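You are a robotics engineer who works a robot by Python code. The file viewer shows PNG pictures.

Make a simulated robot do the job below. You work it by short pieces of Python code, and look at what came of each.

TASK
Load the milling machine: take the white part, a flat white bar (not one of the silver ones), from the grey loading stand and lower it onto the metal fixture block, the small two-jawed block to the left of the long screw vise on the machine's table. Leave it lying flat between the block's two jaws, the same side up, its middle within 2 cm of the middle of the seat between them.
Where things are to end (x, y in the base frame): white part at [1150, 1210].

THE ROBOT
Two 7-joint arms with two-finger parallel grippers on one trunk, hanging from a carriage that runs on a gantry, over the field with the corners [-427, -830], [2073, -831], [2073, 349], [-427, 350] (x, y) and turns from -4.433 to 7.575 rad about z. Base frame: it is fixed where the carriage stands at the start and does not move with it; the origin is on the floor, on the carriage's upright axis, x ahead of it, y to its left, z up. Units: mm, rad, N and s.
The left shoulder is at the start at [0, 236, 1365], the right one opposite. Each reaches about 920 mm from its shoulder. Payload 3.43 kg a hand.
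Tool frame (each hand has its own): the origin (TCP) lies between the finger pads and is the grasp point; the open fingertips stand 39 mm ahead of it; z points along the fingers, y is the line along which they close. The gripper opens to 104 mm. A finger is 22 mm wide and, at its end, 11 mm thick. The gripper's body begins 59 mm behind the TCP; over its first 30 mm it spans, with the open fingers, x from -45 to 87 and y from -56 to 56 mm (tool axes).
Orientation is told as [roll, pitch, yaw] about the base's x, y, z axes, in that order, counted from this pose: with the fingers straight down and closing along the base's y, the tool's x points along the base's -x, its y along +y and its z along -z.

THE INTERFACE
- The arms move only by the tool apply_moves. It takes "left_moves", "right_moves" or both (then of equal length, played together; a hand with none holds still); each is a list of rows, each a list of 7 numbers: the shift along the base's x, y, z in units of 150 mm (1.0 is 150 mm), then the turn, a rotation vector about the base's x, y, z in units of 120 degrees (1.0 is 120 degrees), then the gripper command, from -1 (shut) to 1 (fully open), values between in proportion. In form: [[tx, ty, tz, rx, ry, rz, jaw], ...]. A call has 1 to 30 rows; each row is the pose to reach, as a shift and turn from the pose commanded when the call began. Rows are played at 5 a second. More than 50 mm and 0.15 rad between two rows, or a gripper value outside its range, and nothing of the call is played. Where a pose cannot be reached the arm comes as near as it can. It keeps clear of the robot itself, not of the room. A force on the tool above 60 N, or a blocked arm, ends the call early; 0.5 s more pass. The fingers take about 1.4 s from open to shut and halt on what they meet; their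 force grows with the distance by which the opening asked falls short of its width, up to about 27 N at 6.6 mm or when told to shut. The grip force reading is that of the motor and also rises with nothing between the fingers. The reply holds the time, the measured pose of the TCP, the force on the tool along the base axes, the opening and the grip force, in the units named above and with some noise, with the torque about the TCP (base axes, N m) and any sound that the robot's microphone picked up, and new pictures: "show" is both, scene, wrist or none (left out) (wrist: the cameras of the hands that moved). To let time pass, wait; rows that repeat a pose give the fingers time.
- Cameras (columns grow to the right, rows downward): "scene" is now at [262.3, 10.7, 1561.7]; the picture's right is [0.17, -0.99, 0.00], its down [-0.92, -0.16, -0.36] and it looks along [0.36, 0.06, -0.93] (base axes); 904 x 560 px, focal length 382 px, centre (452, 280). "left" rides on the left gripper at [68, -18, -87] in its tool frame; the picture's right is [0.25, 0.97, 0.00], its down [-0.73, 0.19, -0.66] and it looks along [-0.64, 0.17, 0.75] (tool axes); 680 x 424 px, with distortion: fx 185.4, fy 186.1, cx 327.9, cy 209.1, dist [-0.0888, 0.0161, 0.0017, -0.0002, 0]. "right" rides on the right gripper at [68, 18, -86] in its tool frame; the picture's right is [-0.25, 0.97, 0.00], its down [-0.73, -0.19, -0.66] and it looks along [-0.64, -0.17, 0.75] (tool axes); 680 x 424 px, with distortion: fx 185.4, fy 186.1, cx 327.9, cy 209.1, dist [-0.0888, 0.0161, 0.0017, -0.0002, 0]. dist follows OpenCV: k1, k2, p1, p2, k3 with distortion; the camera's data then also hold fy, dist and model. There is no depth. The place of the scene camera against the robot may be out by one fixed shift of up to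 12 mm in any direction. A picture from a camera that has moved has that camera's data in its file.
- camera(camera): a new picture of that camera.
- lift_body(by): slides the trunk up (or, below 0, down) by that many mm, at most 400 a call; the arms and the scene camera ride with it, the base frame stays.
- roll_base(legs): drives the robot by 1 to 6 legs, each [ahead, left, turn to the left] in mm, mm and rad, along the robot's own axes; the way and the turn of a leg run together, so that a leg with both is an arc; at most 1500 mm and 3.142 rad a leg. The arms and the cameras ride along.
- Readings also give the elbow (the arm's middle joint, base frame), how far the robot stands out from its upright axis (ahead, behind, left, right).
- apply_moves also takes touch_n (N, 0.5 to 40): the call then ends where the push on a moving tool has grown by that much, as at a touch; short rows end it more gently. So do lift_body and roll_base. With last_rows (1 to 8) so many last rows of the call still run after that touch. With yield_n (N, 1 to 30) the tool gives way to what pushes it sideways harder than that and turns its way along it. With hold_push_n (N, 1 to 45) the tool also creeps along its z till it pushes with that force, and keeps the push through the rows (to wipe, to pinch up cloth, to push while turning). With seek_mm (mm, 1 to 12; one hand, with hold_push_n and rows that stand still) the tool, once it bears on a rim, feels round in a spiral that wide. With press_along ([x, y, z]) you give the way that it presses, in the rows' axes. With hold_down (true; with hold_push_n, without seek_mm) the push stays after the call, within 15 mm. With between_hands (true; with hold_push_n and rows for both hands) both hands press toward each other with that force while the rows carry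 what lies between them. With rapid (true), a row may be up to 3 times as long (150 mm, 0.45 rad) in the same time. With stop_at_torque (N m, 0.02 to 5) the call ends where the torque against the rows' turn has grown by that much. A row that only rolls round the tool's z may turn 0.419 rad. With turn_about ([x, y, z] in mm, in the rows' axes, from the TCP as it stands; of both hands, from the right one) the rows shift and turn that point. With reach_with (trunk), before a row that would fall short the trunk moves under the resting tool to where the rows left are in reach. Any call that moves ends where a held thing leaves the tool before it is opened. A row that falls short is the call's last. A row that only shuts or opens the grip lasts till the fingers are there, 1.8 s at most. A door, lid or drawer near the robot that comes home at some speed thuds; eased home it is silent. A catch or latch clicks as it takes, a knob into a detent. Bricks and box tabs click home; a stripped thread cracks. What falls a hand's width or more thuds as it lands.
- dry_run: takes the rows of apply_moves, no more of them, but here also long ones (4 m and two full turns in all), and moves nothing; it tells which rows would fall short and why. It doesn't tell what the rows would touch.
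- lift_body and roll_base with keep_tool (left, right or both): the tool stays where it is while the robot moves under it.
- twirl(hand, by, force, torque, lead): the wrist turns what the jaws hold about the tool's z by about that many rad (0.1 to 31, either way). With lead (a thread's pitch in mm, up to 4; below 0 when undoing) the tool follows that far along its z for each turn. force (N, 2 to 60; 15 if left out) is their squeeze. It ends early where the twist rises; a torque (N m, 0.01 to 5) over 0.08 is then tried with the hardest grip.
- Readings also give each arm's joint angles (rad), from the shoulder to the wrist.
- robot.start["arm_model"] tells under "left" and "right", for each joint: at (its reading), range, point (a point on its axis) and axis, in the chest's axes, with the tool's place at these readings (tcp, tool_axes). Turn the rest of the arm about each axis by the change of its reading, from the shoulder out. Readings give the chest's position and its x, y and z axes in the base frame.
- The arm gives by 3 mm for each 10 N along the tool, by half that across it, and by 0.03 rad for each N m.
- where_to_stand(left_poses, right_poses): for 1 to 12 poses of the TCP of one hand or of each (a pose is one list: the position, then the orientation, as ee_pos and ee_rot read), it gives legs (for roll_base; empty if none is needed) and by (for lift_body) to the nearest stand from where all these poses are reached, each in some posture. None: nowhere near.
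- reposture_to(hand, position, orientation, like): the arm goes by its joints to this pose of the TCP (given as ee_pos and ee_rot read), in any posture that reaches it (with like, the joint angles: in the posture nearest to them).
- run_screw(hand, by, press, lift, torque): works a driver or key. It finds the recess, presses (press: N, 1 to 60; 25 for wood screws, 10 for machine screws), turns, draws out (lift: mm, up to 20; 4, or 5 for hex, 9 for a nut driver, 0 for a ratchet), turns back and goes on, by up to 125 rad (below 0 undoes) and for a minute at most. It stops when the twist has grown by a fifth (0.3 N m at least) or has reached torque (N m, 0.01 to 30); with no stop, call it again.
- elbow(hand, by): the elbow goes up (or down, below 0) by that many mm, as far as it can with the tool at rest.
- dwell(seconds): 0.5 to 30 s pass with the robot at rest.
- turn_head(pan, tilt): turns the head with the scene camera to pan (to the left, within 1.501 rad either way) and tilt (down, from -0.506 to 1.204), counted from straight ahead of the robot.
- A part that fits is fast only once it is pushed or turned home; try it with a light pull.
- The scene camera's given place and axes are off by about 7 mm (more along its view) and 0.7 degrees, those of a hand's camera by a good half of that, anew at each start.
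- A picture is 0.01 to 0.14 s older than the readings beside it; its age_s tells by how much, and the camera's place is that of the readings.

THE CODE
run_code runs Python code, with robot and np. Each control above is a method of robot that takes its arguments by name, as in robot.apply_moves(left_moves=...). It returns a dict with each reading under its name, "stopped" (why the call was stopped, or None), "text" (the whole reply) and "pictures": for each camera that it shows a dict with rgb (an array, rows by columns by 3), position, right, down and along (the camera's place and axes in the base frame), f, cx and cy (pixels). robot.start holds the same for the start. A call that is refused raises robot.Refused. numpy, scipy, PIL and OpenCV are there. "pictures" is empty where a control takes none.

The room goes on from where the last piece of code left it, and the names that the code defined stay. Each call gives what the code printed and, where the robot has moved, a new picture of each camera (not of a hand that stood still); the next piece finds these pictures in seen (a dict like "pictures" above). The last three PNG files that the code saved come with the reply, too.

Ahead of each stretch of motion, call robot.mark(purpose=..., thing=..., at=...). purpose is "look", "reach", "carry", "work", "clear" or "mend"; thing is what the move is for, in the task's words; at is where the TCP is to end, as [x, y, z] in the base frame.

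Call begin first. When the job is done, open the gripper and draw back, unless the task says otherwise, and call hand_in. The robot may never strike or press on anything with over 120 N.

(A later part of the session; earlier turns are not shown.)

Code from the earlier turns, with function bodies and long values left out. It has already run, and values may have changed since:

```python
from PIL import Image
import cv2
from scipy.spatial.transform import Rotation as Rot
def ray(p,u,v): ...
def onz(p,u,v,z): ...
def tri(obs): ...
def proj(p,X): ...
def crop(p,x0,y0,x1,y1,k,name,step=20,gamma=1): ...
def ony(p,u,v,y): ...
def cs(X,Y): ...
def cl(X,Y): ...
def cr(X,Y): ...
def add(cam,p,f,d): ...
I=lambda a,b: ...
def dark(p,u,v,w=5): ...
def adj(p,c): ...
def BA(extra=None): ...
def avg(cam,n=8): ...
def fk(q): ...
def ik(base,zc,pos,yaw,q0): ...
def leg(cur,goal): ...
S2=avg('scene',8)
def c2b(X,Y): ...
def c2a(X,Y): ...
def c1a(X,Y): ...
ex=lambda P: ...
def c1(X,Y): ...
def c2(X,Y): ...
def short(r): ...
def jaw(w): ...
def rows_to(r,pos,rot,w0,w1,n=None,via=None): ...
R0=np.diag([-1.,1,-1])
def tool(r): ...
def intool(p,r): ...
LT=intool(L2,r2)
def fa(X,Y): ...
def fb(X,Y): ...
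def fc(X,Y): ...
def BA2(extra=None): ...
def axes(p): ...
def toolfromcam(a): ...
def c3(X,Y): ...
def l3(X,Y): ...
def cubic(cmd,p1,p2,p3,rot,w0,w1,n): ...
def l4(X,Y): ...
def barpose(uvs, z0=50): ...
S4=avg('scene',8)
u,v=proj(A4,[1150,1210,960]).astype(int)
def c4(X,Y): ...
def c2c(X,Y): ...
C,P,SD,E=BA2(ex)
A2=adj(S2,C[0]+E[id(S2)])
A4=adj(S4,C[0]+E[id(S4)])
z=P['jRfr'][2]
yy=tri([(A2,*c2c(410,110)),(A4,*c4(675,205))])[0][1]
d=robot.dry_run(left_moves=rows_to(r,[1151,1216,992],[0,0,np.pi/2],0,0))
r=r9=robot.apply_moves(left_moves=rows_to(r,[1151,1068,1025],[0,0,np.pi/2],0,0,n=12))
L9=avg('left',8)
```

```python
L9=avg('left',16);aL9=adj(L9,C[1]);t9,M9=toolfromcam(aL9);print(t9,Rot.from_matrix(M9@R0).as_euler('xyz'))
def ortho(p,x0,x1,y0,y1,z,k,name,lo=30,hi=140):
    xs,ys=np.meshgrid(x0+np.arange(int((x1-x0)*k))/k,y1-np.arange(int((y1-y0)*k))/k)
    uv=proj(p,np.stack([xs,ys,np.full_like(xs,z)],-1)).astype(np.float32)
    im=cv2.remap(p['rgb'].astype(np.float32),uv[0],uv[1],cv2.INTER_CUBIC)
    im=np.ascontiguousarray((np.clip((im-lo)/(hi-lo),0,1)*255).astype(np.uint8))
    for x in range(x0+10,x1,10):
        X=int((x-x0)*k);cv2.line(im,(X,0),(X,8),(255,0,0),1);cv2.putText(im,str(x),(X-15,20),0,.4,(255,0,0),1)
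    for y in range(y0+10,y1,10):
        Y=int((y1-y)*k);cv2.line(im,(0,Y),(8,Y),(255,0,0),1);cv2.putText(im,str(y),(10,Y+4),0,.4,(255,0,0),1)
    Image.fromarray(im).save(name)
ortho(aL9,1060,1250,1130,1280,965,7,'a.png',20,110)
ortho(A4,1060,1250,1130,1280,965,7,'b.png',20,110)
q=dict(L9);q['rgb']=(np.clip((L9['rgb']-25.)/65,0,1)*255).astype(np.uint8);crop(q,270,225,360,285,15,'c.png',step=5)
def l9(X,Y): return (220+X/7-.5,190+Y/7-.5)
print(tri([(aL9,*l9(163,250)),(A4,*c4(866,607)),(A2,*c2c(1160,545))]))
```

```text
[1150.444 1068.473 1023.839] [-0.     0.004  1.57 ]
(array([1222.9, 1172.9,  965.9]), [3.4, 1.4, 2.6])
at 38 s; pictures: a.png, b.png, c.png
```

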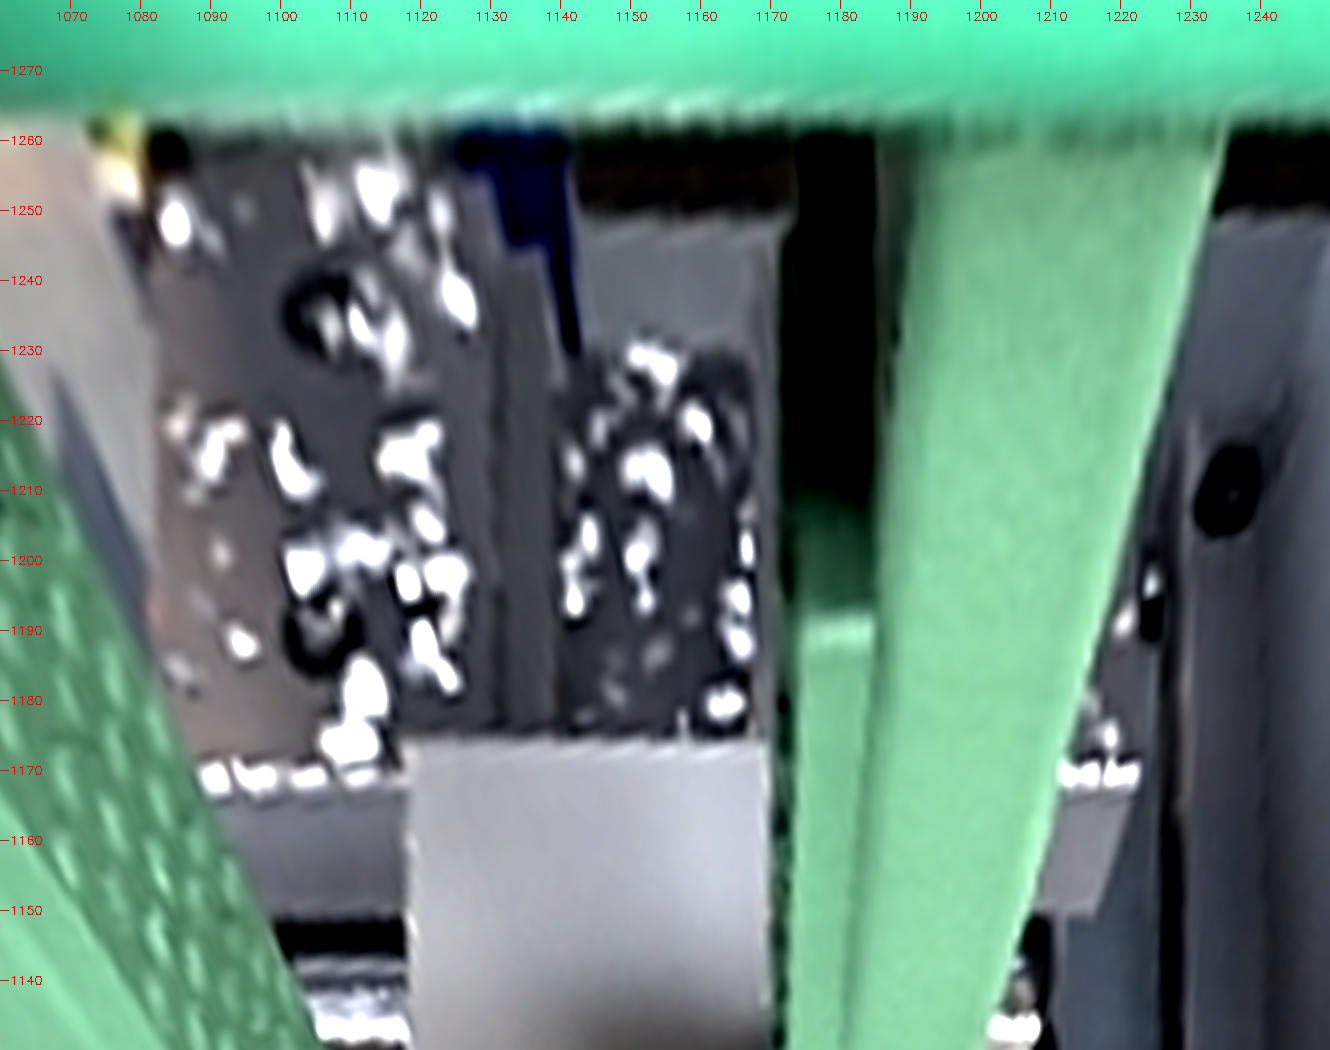

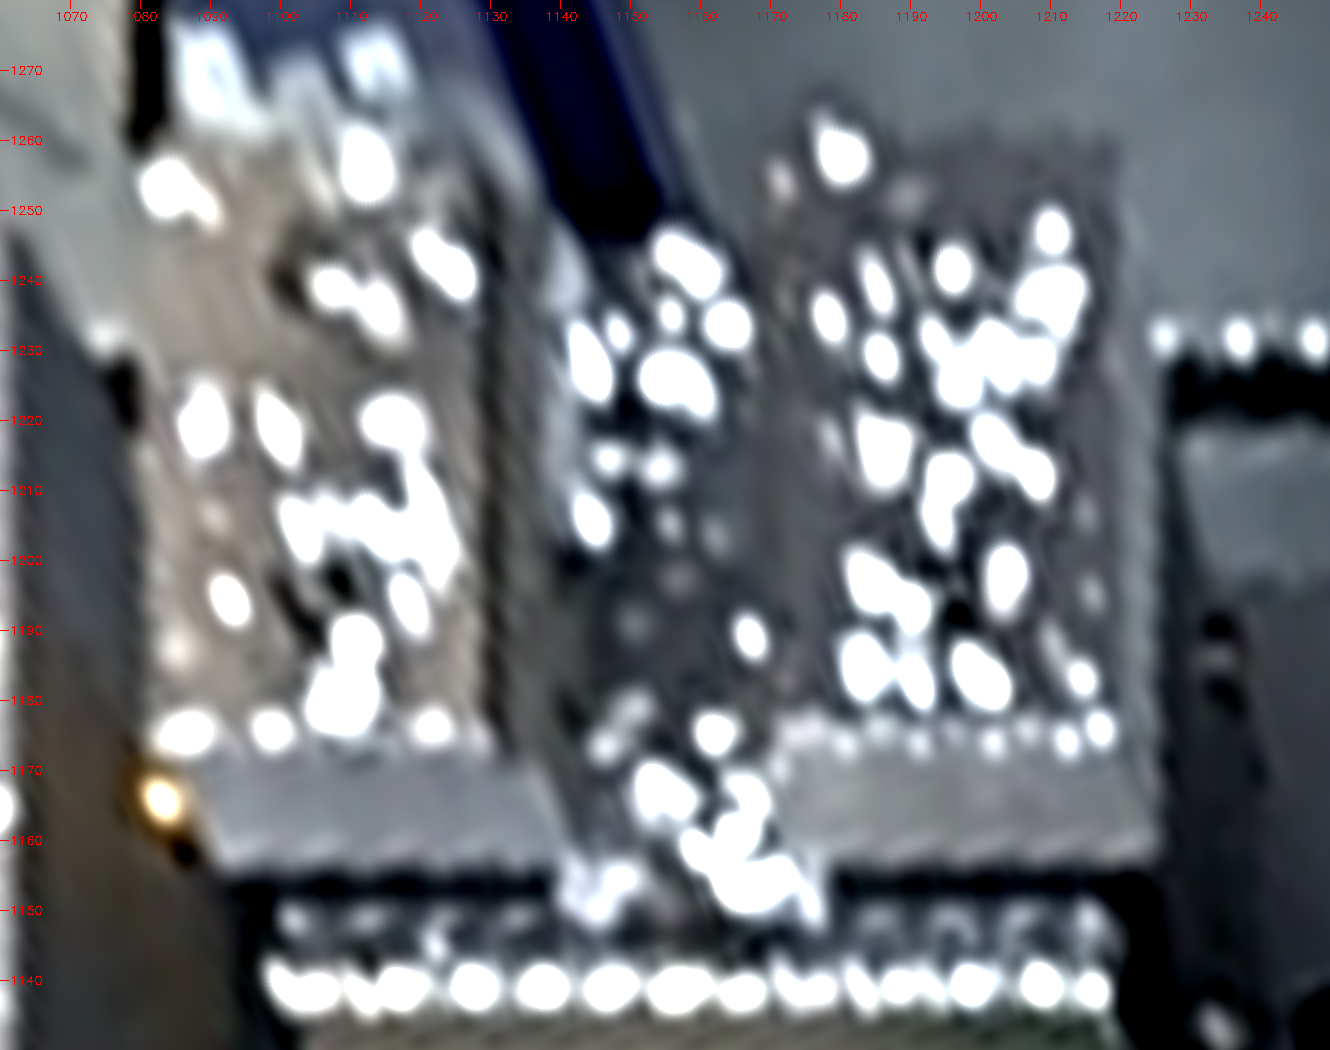

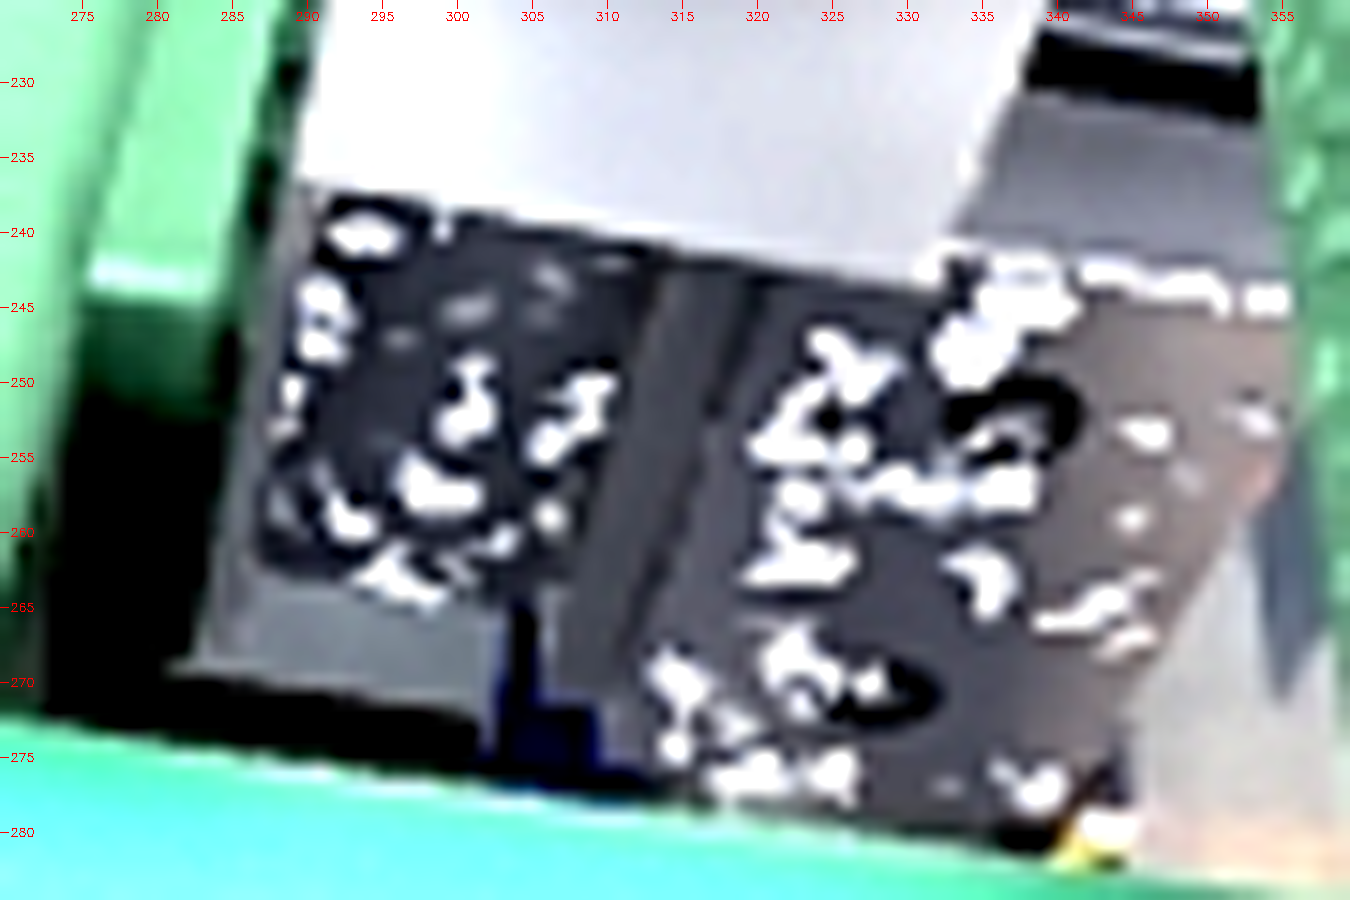

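```python
cur={'left_ee_pos':t9,'left_ee_rot':Rot.from_matrix(M9@R0).as_euler('xyz')}
robot.mark(purpose='carry',thing='white part',at=[1152,1213,992])
r=r10=robot.apply_moves(left_moves=rows_to(cur,[1152.4,1213,1007],[0,0.001,np.pi/2+.001],0,0,n=10,via=[1152.4,1200,1024]));short(r)
L10=avg('left',12);aL10=adj(L10,C[1]);t10,M10=toolfromcam(aL10);print(t10,Rot.from_matrix(M10@R0).as_euler('xyz'))
ortho(aL10,1060,1250,1130,1300,965,7,'a.png',20,160)
crop(L10,240,50,440,270,5,'b.png',step=10,gamma=.8)
```

```text
stopped None
{'time_s': 41.0, 'left_ee_pos': [1153.4, 1214.0, 1006.7], 'left_ee_rot': [0.003, 0.0, 1.574], 'left_contact_force': [0.5, 0.5, -1.6], 'left_ft_torque': [-0.03, 0.01, -0.04], 'left_width': 38.3, 'left_finger_force': 26.7, 'left_joint angles': [1.145, 0.85, 0.159, 0.702, 2.414, 2.117, 2.419], 'left_elbow': [1155.8, 837.5, 1206.9], "left joints allow a turn about the tool's z of": [5.411, -0.524], 'robot x, y, heading': [1254.0, 344.2, 0.422], 'chest position': [1251.6, 342.7, 1367.5]}
[1153.875 1214.253 1007.23 ] [0.003 0.    1.577]
at 41 s; pictures: scene, left, a.png, b.png
```

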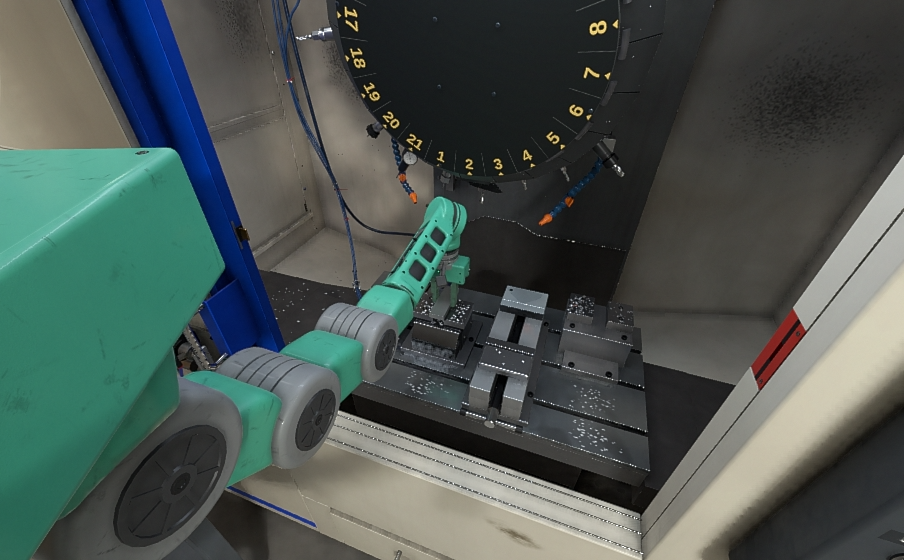

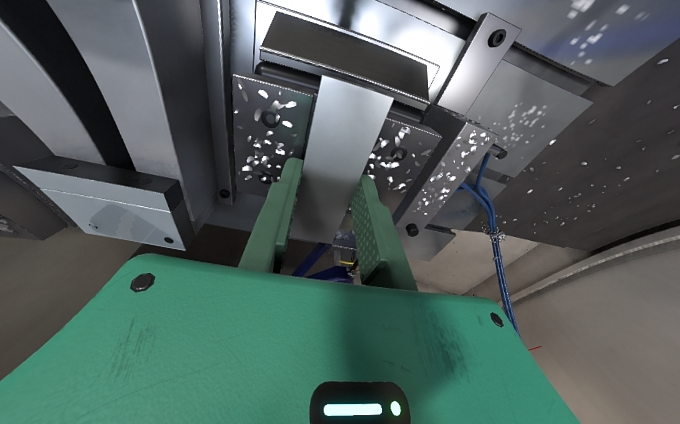

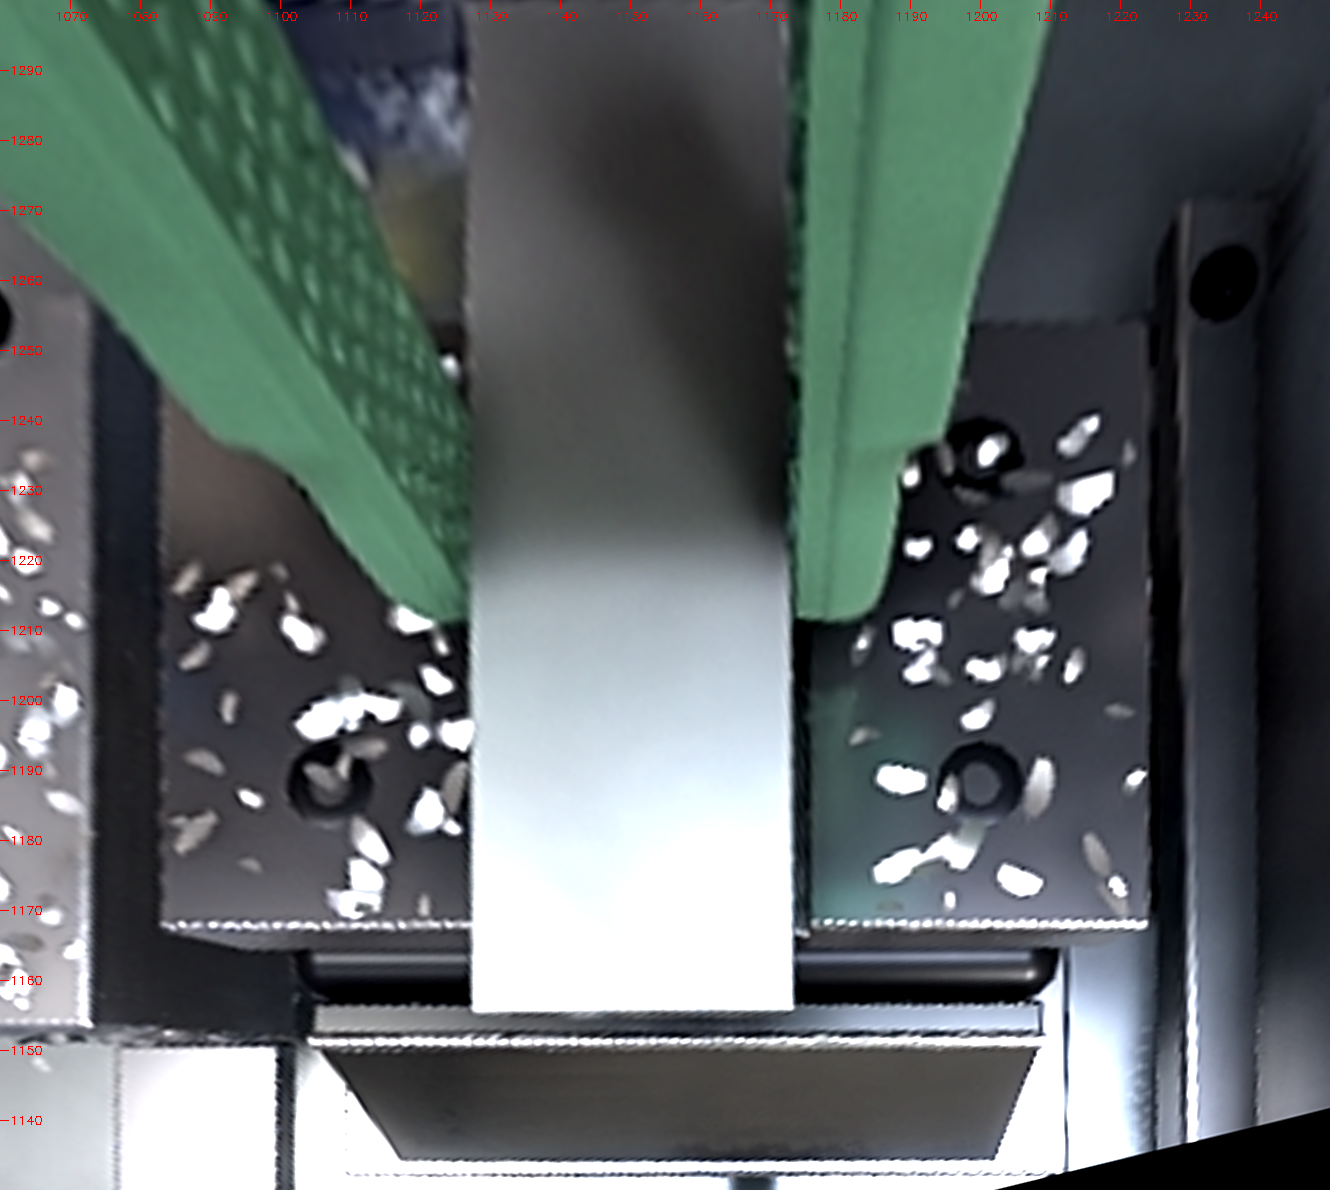

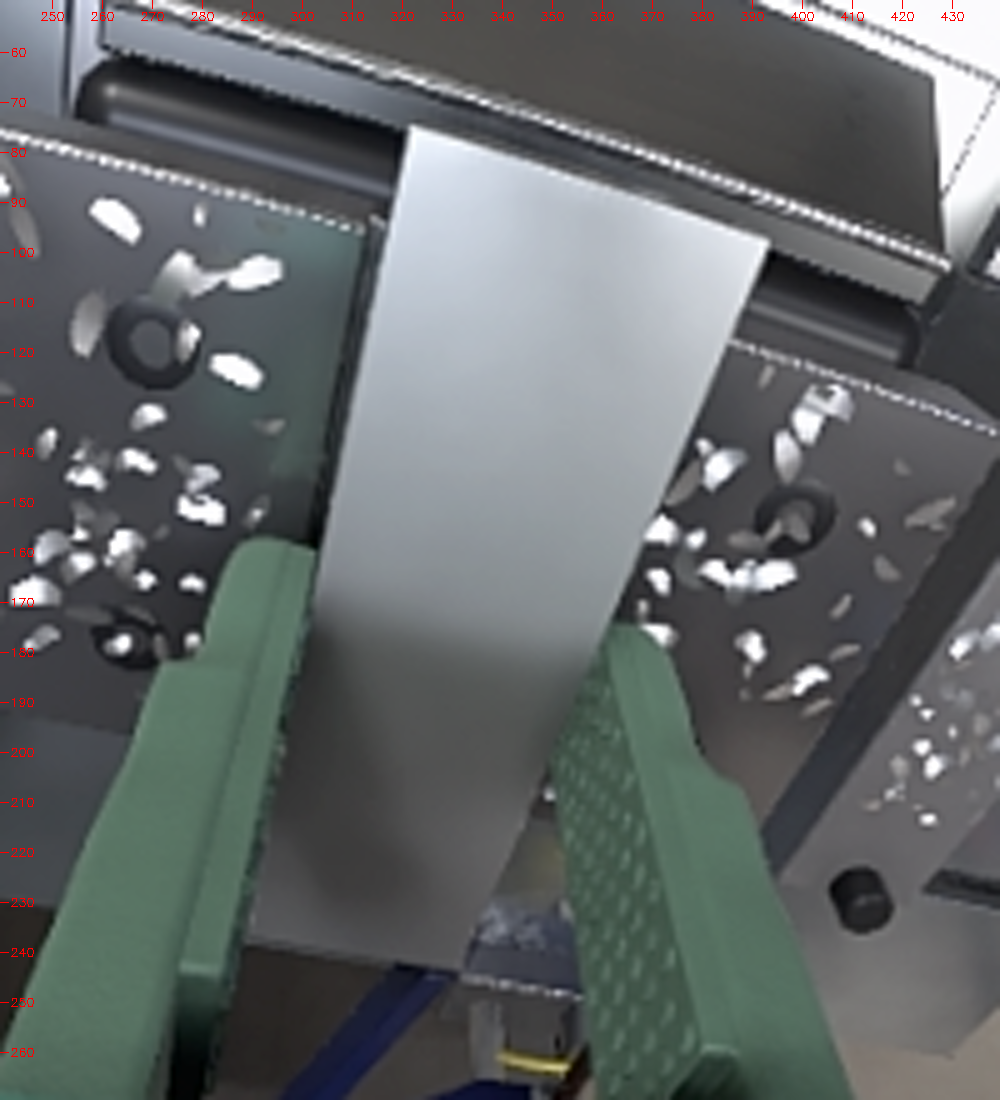

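```python
rows=[]
for dz,k in [(2,.35),(5,.75),(8,1),(10,1),(11.5,1),(12.7,1),(13.7,1),(14.6,1),(15.5,1),(16.4,1),(17.3,1),(18.2,1),(19,1)]:
    rows.append([-.1*k/150,-3.3*k/150,-dz/150,-.001*k/2.094,0,-.005*k/2.094,-1])
r=r11=robot.apply_moves(left_moves=rows,touch_n=3.5);short(r);print(r['text'][:300])
L11=avg('left',10);aL11=adj(L11,C[1]);t11,M11=toolfromcam(aL11);print(t11,Rot.from_matrix(M11@R0).as_euler('xyz'))
ortho(aL11,1060,1250,1130,1300,966,7,'a.png',20,160)
crop(L11,240,50,440,270,5,'b.png',step=10,gamma=.8)
```

```text
stopped stopped in row 8 (left hand): the force on the tool changed by as much as was asked; the commanded pose now lies on the row's line, as far along as the tool got
{'time_s': 43.0, 'left_ee_pos': [1153.0, 1210.0, 997.6], 'left_ee_rot': [0.002, 0.0, 1.567], 'left_contact_force': [0.3, -0.8, -1.5], 'left_ft_torque': [0.0, 0.0, 0.02], 'left_width': 38.3, 'left_finger_force': 25.9, 'left_joint angles': [1.145, 0.827, 0.157, 0.716, 2.423, 2.101, 2.419], 'left_elbow': [1153.4, 833.2, 1200.5], "left joints allow a turn about the tool's z of": [5.585, -0.524], 'robot x, y, heading': [1254.0, 344.2, 0.422], 'chest position': [1251.6, 342.9, 1367.5]}
time_s: 43.0
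left_ee_pos: [1153.0, 1210.0, 997.6]
left_ee_rot: [0.002, 0.0, 1.567]
left_contact_force: [0.3, -0.8, -1.5]
left_ft_torque: [0.0, 0.0, 0.02]
left_width: 38.3
left_finger_force: 25.9
left_joint angles: [1.145, 0.827, 0.157, 0.716, 2.423, 2.101, 2.419]
left_elbow: [1153.4, 833.2, 1200.5]

[1153.853 1209.763  996.772] [ 0.003 -0.     1.568]
at 43 s; pictures: scene, left, a.png, b.png
```

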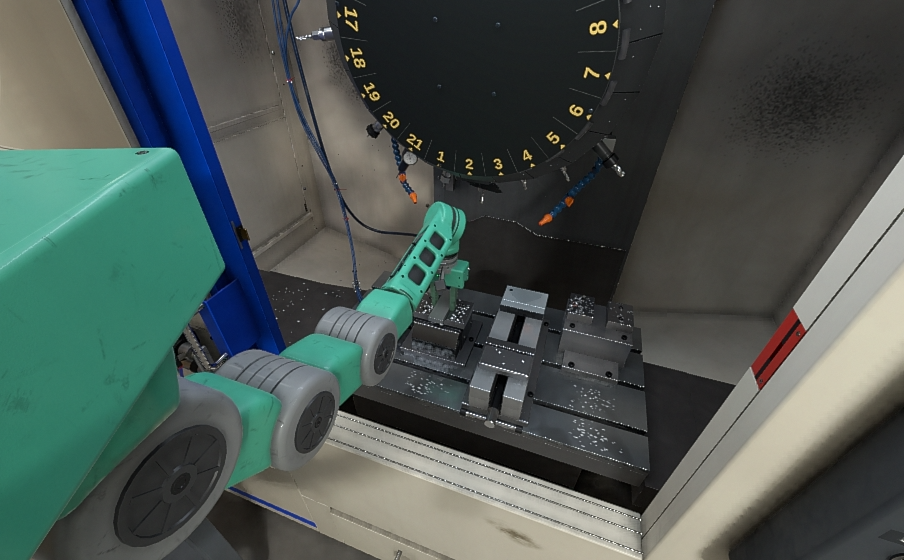

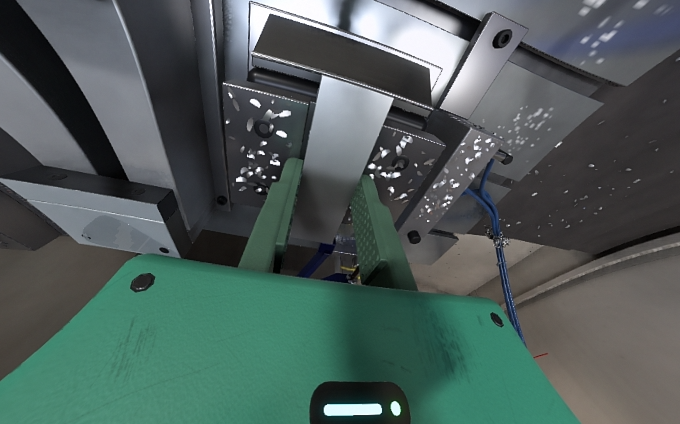

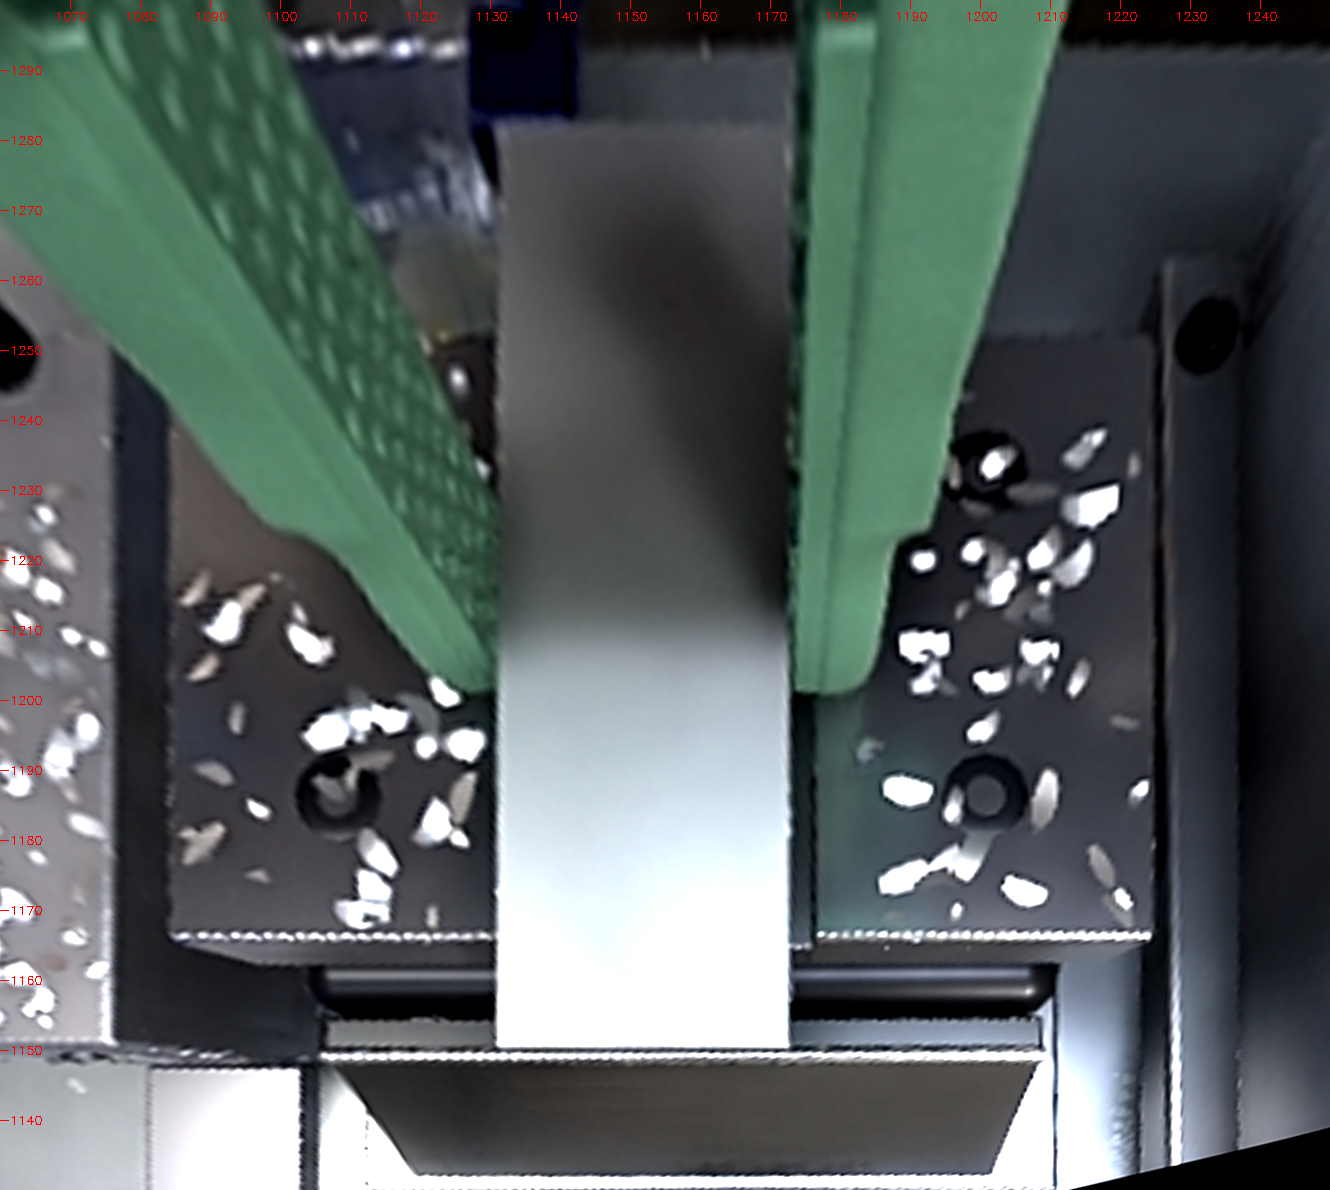

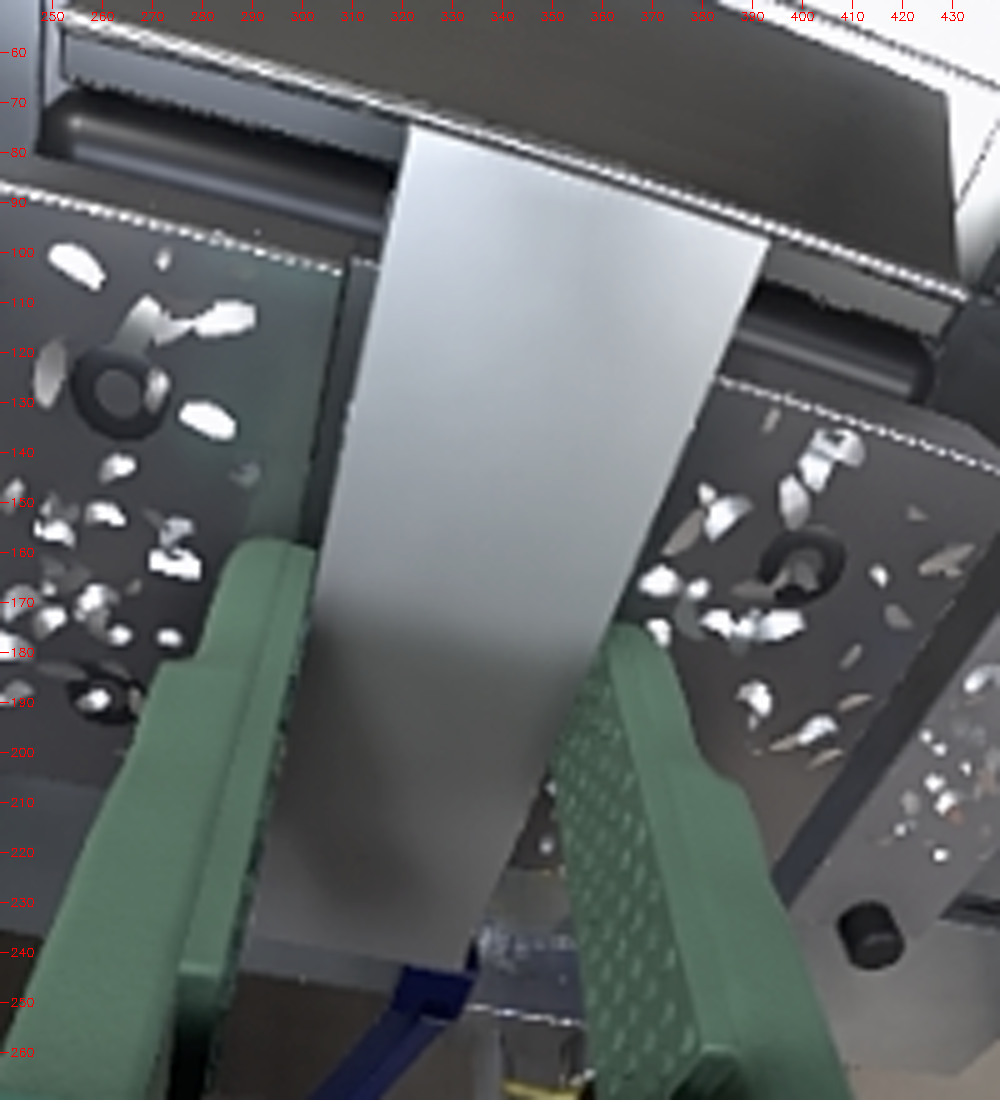

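```python
rows=[[.4*min(1,i/2)/150,0,-i*.9/150,0,0,0,-1] for i in range(1,9)]
r=r12=robot.apply_moves(left_moves=rows,touch_n=7);short(r)
L12=avg('left',10);aL12=adj(L12,C[1]);t12,M12=toolfromcam(aL12);print(t12,Rot.from_matrix(M12@R0).as_euler('xyz'))
ortho(aL12,1060,1250,1130,1300,966,7,'a.png',20,160)
crop(L12,240,50,440,270,5,'b.png',step=10,gamma=.8)
```

```text
stopped stopped in row 4 (left hand): the force on the tool changed by as much as was asked; the commanded pose now lies on the row's line, as far along as the tool got
{'time_s': 44.4, 'left_ee_pos': [1155.2, 1211.6, 997.1], 'left_ee_rot': [0.0, 0.0, 1.567], 'left_contact_force': [-0.1, 0.6, 0.3], 'left_ft_torque': [0.01, -0.07, 0.0], 'left_width': 38.3, 'left_finger_force': 25.8, 'left_joint angles': [1.145, 0.829, 0.155, 0.714, 2.424, 2.1, 2.421], 'left_elbow': [1153.4, 833.2, 1200.5], "left joints allow a turn about the tool's z of": [5.585, -0.524], 'robot x, y, heading': [1254.0, 344.2, 0.422], 'chest position': [1251.6, 343.1, 1367.5]}
[1154.135 1210.332  996.704] [ 0.002 -0.001  1.568]
at 44 s; pictures: scene, a.png, b.png
```

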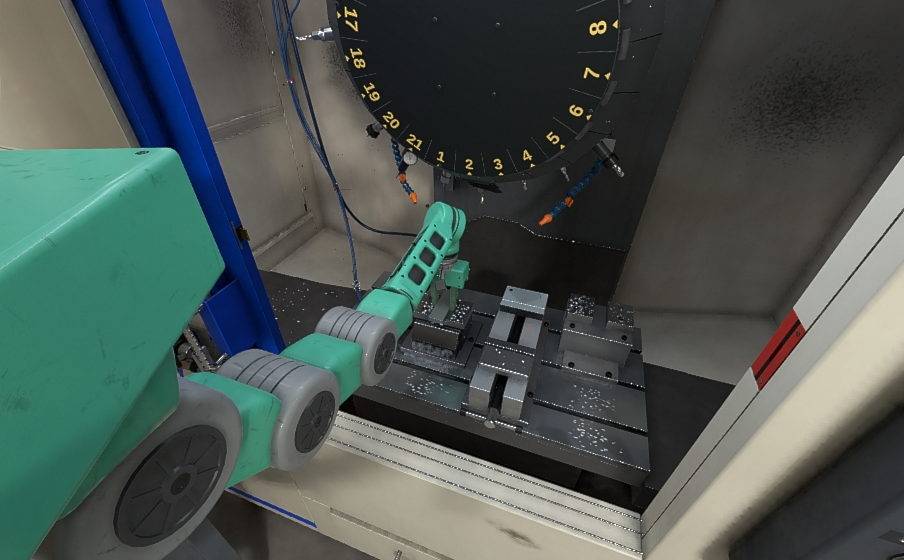

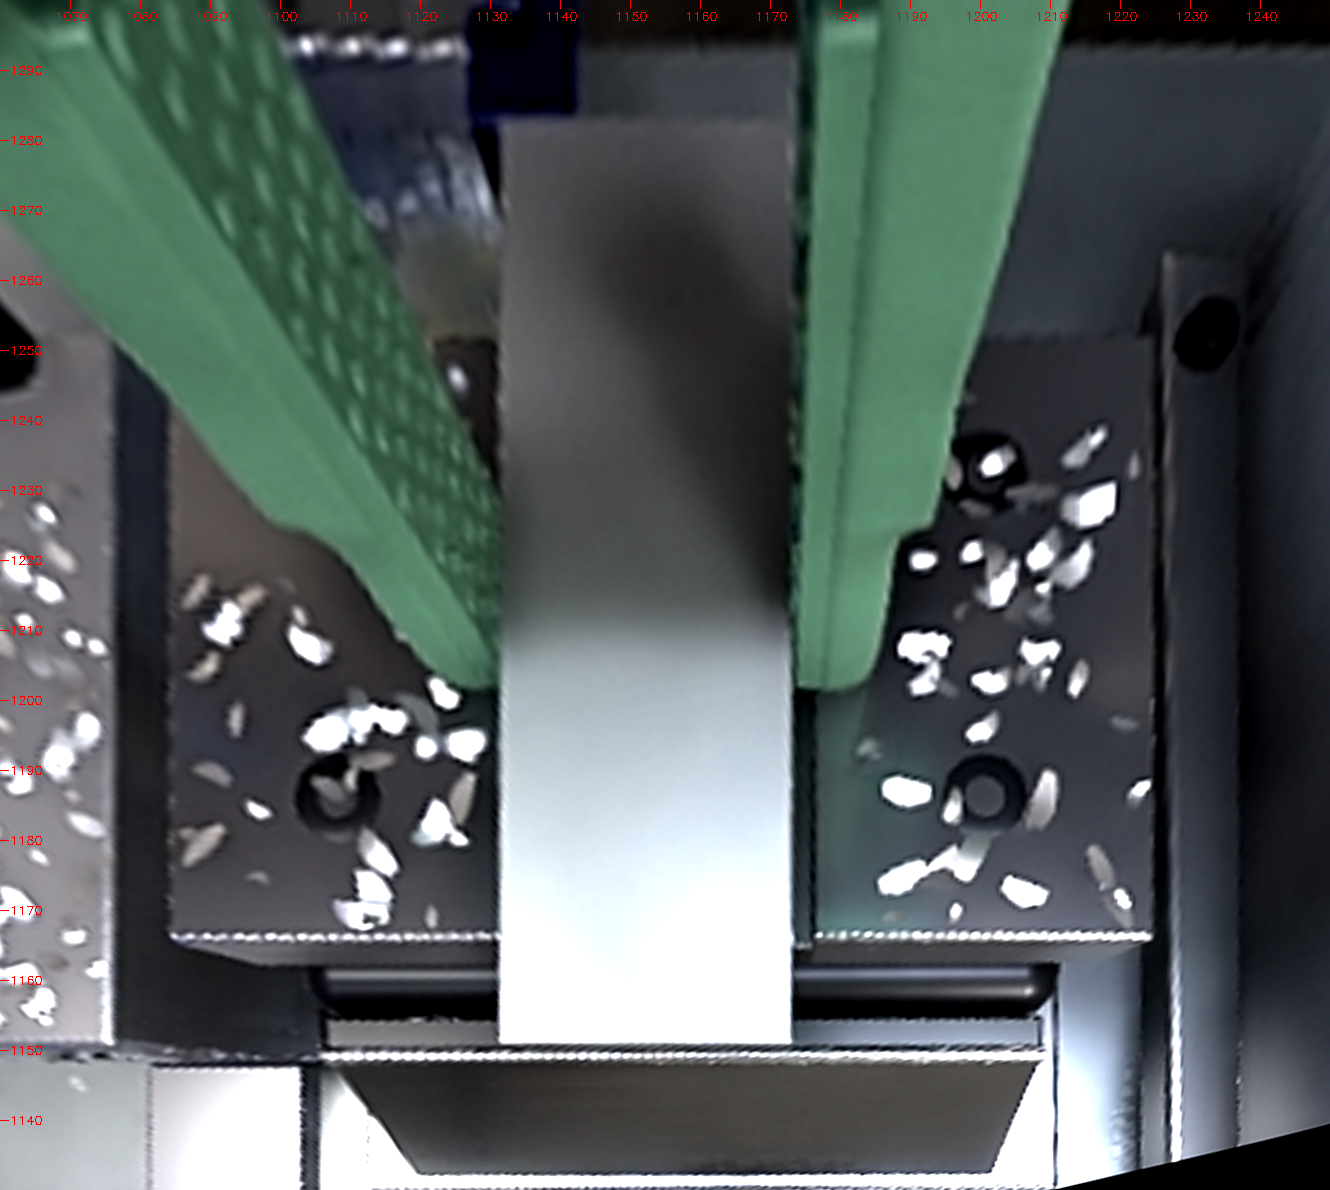

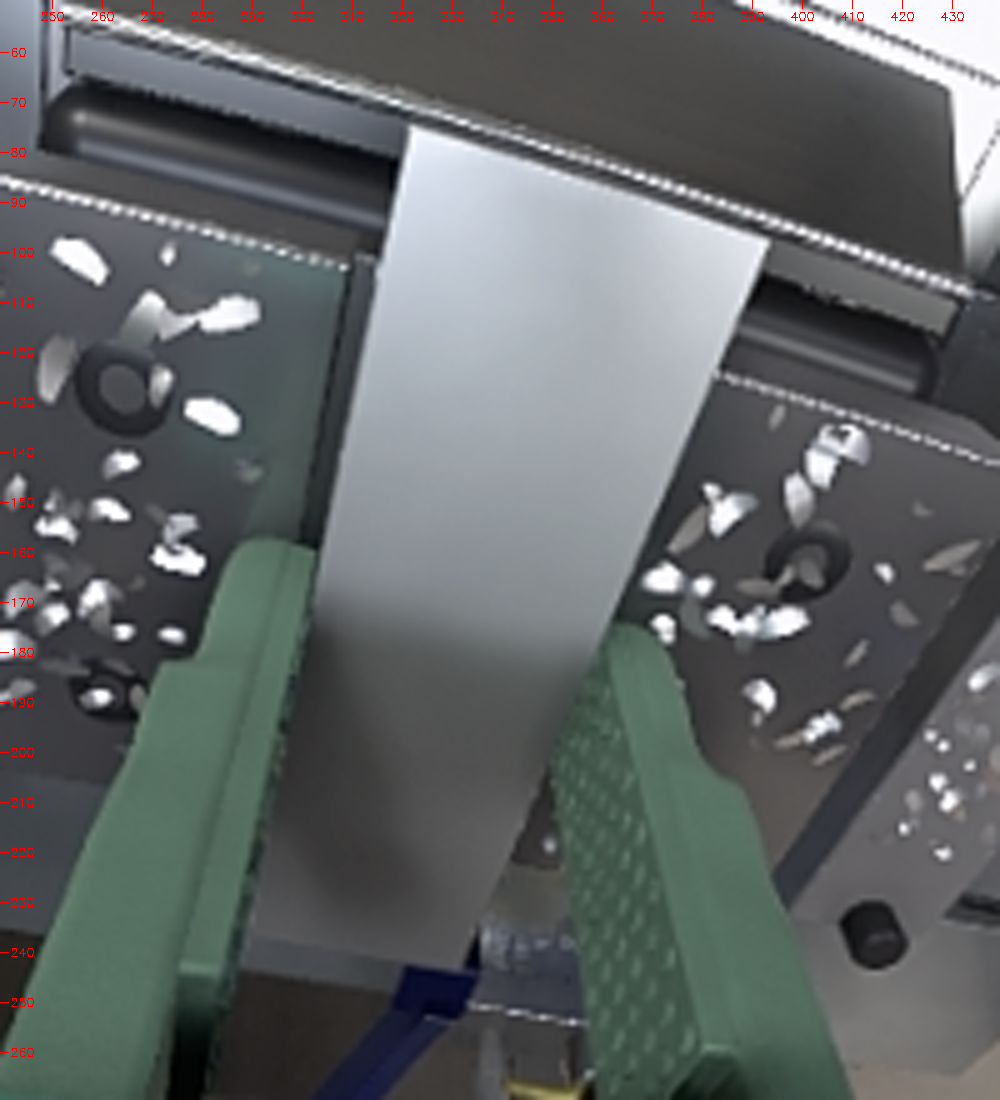

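```python
robot.mark(purpose='clear',thing='white part',at=[1154,1210,998])
r=r13=robot.apply_moves(left_moves=[[0,0,0,0,0,0,jaw(44)],[0,0,1/150,0,0,0,jaw(49)],[0,0,1.5/150,0,0,0,jaw(49)]]);short(r);print(r['text'][-200:])
L13=avg('left',10);aL13=adj(L13,C[1]);t13,M13=toolfromcam(aL13);print(t13,Rot.from_matrix(M13@R0).as_euler('xyz'))
ortho(aL13,1060,1250,1130,1300,966,7,'a.png',20,160)
crop(L13,240,50,440,270,5,'b.png',step=10,gamma=.8)
```

```text
stopped None
{'time_s': 45.7, 'left_ee_pos': [1154.1, 1211.1, 999.6], 'left_ee_rot': [0.0, 0.0, 1.567], 'left_contact_force': [0.0, -0.1, 0.8], 'left_ft_torque': [0.03, 0.04, 0.03], 'left_width': 48.6, 'left_finger_force': 0.0, 'left_joint angles': [1.145, 0.827, 0.161, 0.719, 2.419, 2.108, 2.416], 'left_elbow': [1154.3, 832.9, 1202.0], "left joints allow a turn about the tool's z of": [5.585, -0.524], 'robot x, y, heading': [1254.0, 344.2, 0.422], 'chest position': [1251.6, 343.0, 1367.5]}
4.2, 0.422]
stands out: [392.0, 164.0, 884.0, 377.0]
chest position: [1251.6, 343.0, 1367.5]
chest axes: [[0.9107, 0.4132, 0.0], [-0.4132, 0.9107, 0.0], [0.0, 0.0, 1.0]]
head pan, tilt: [1.482, 0.648]
[1153.515 1210.296  998.794] [ 0.004 -0.     1.568]
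at 46 s; pictures: scene, left, a.png, b.png
```

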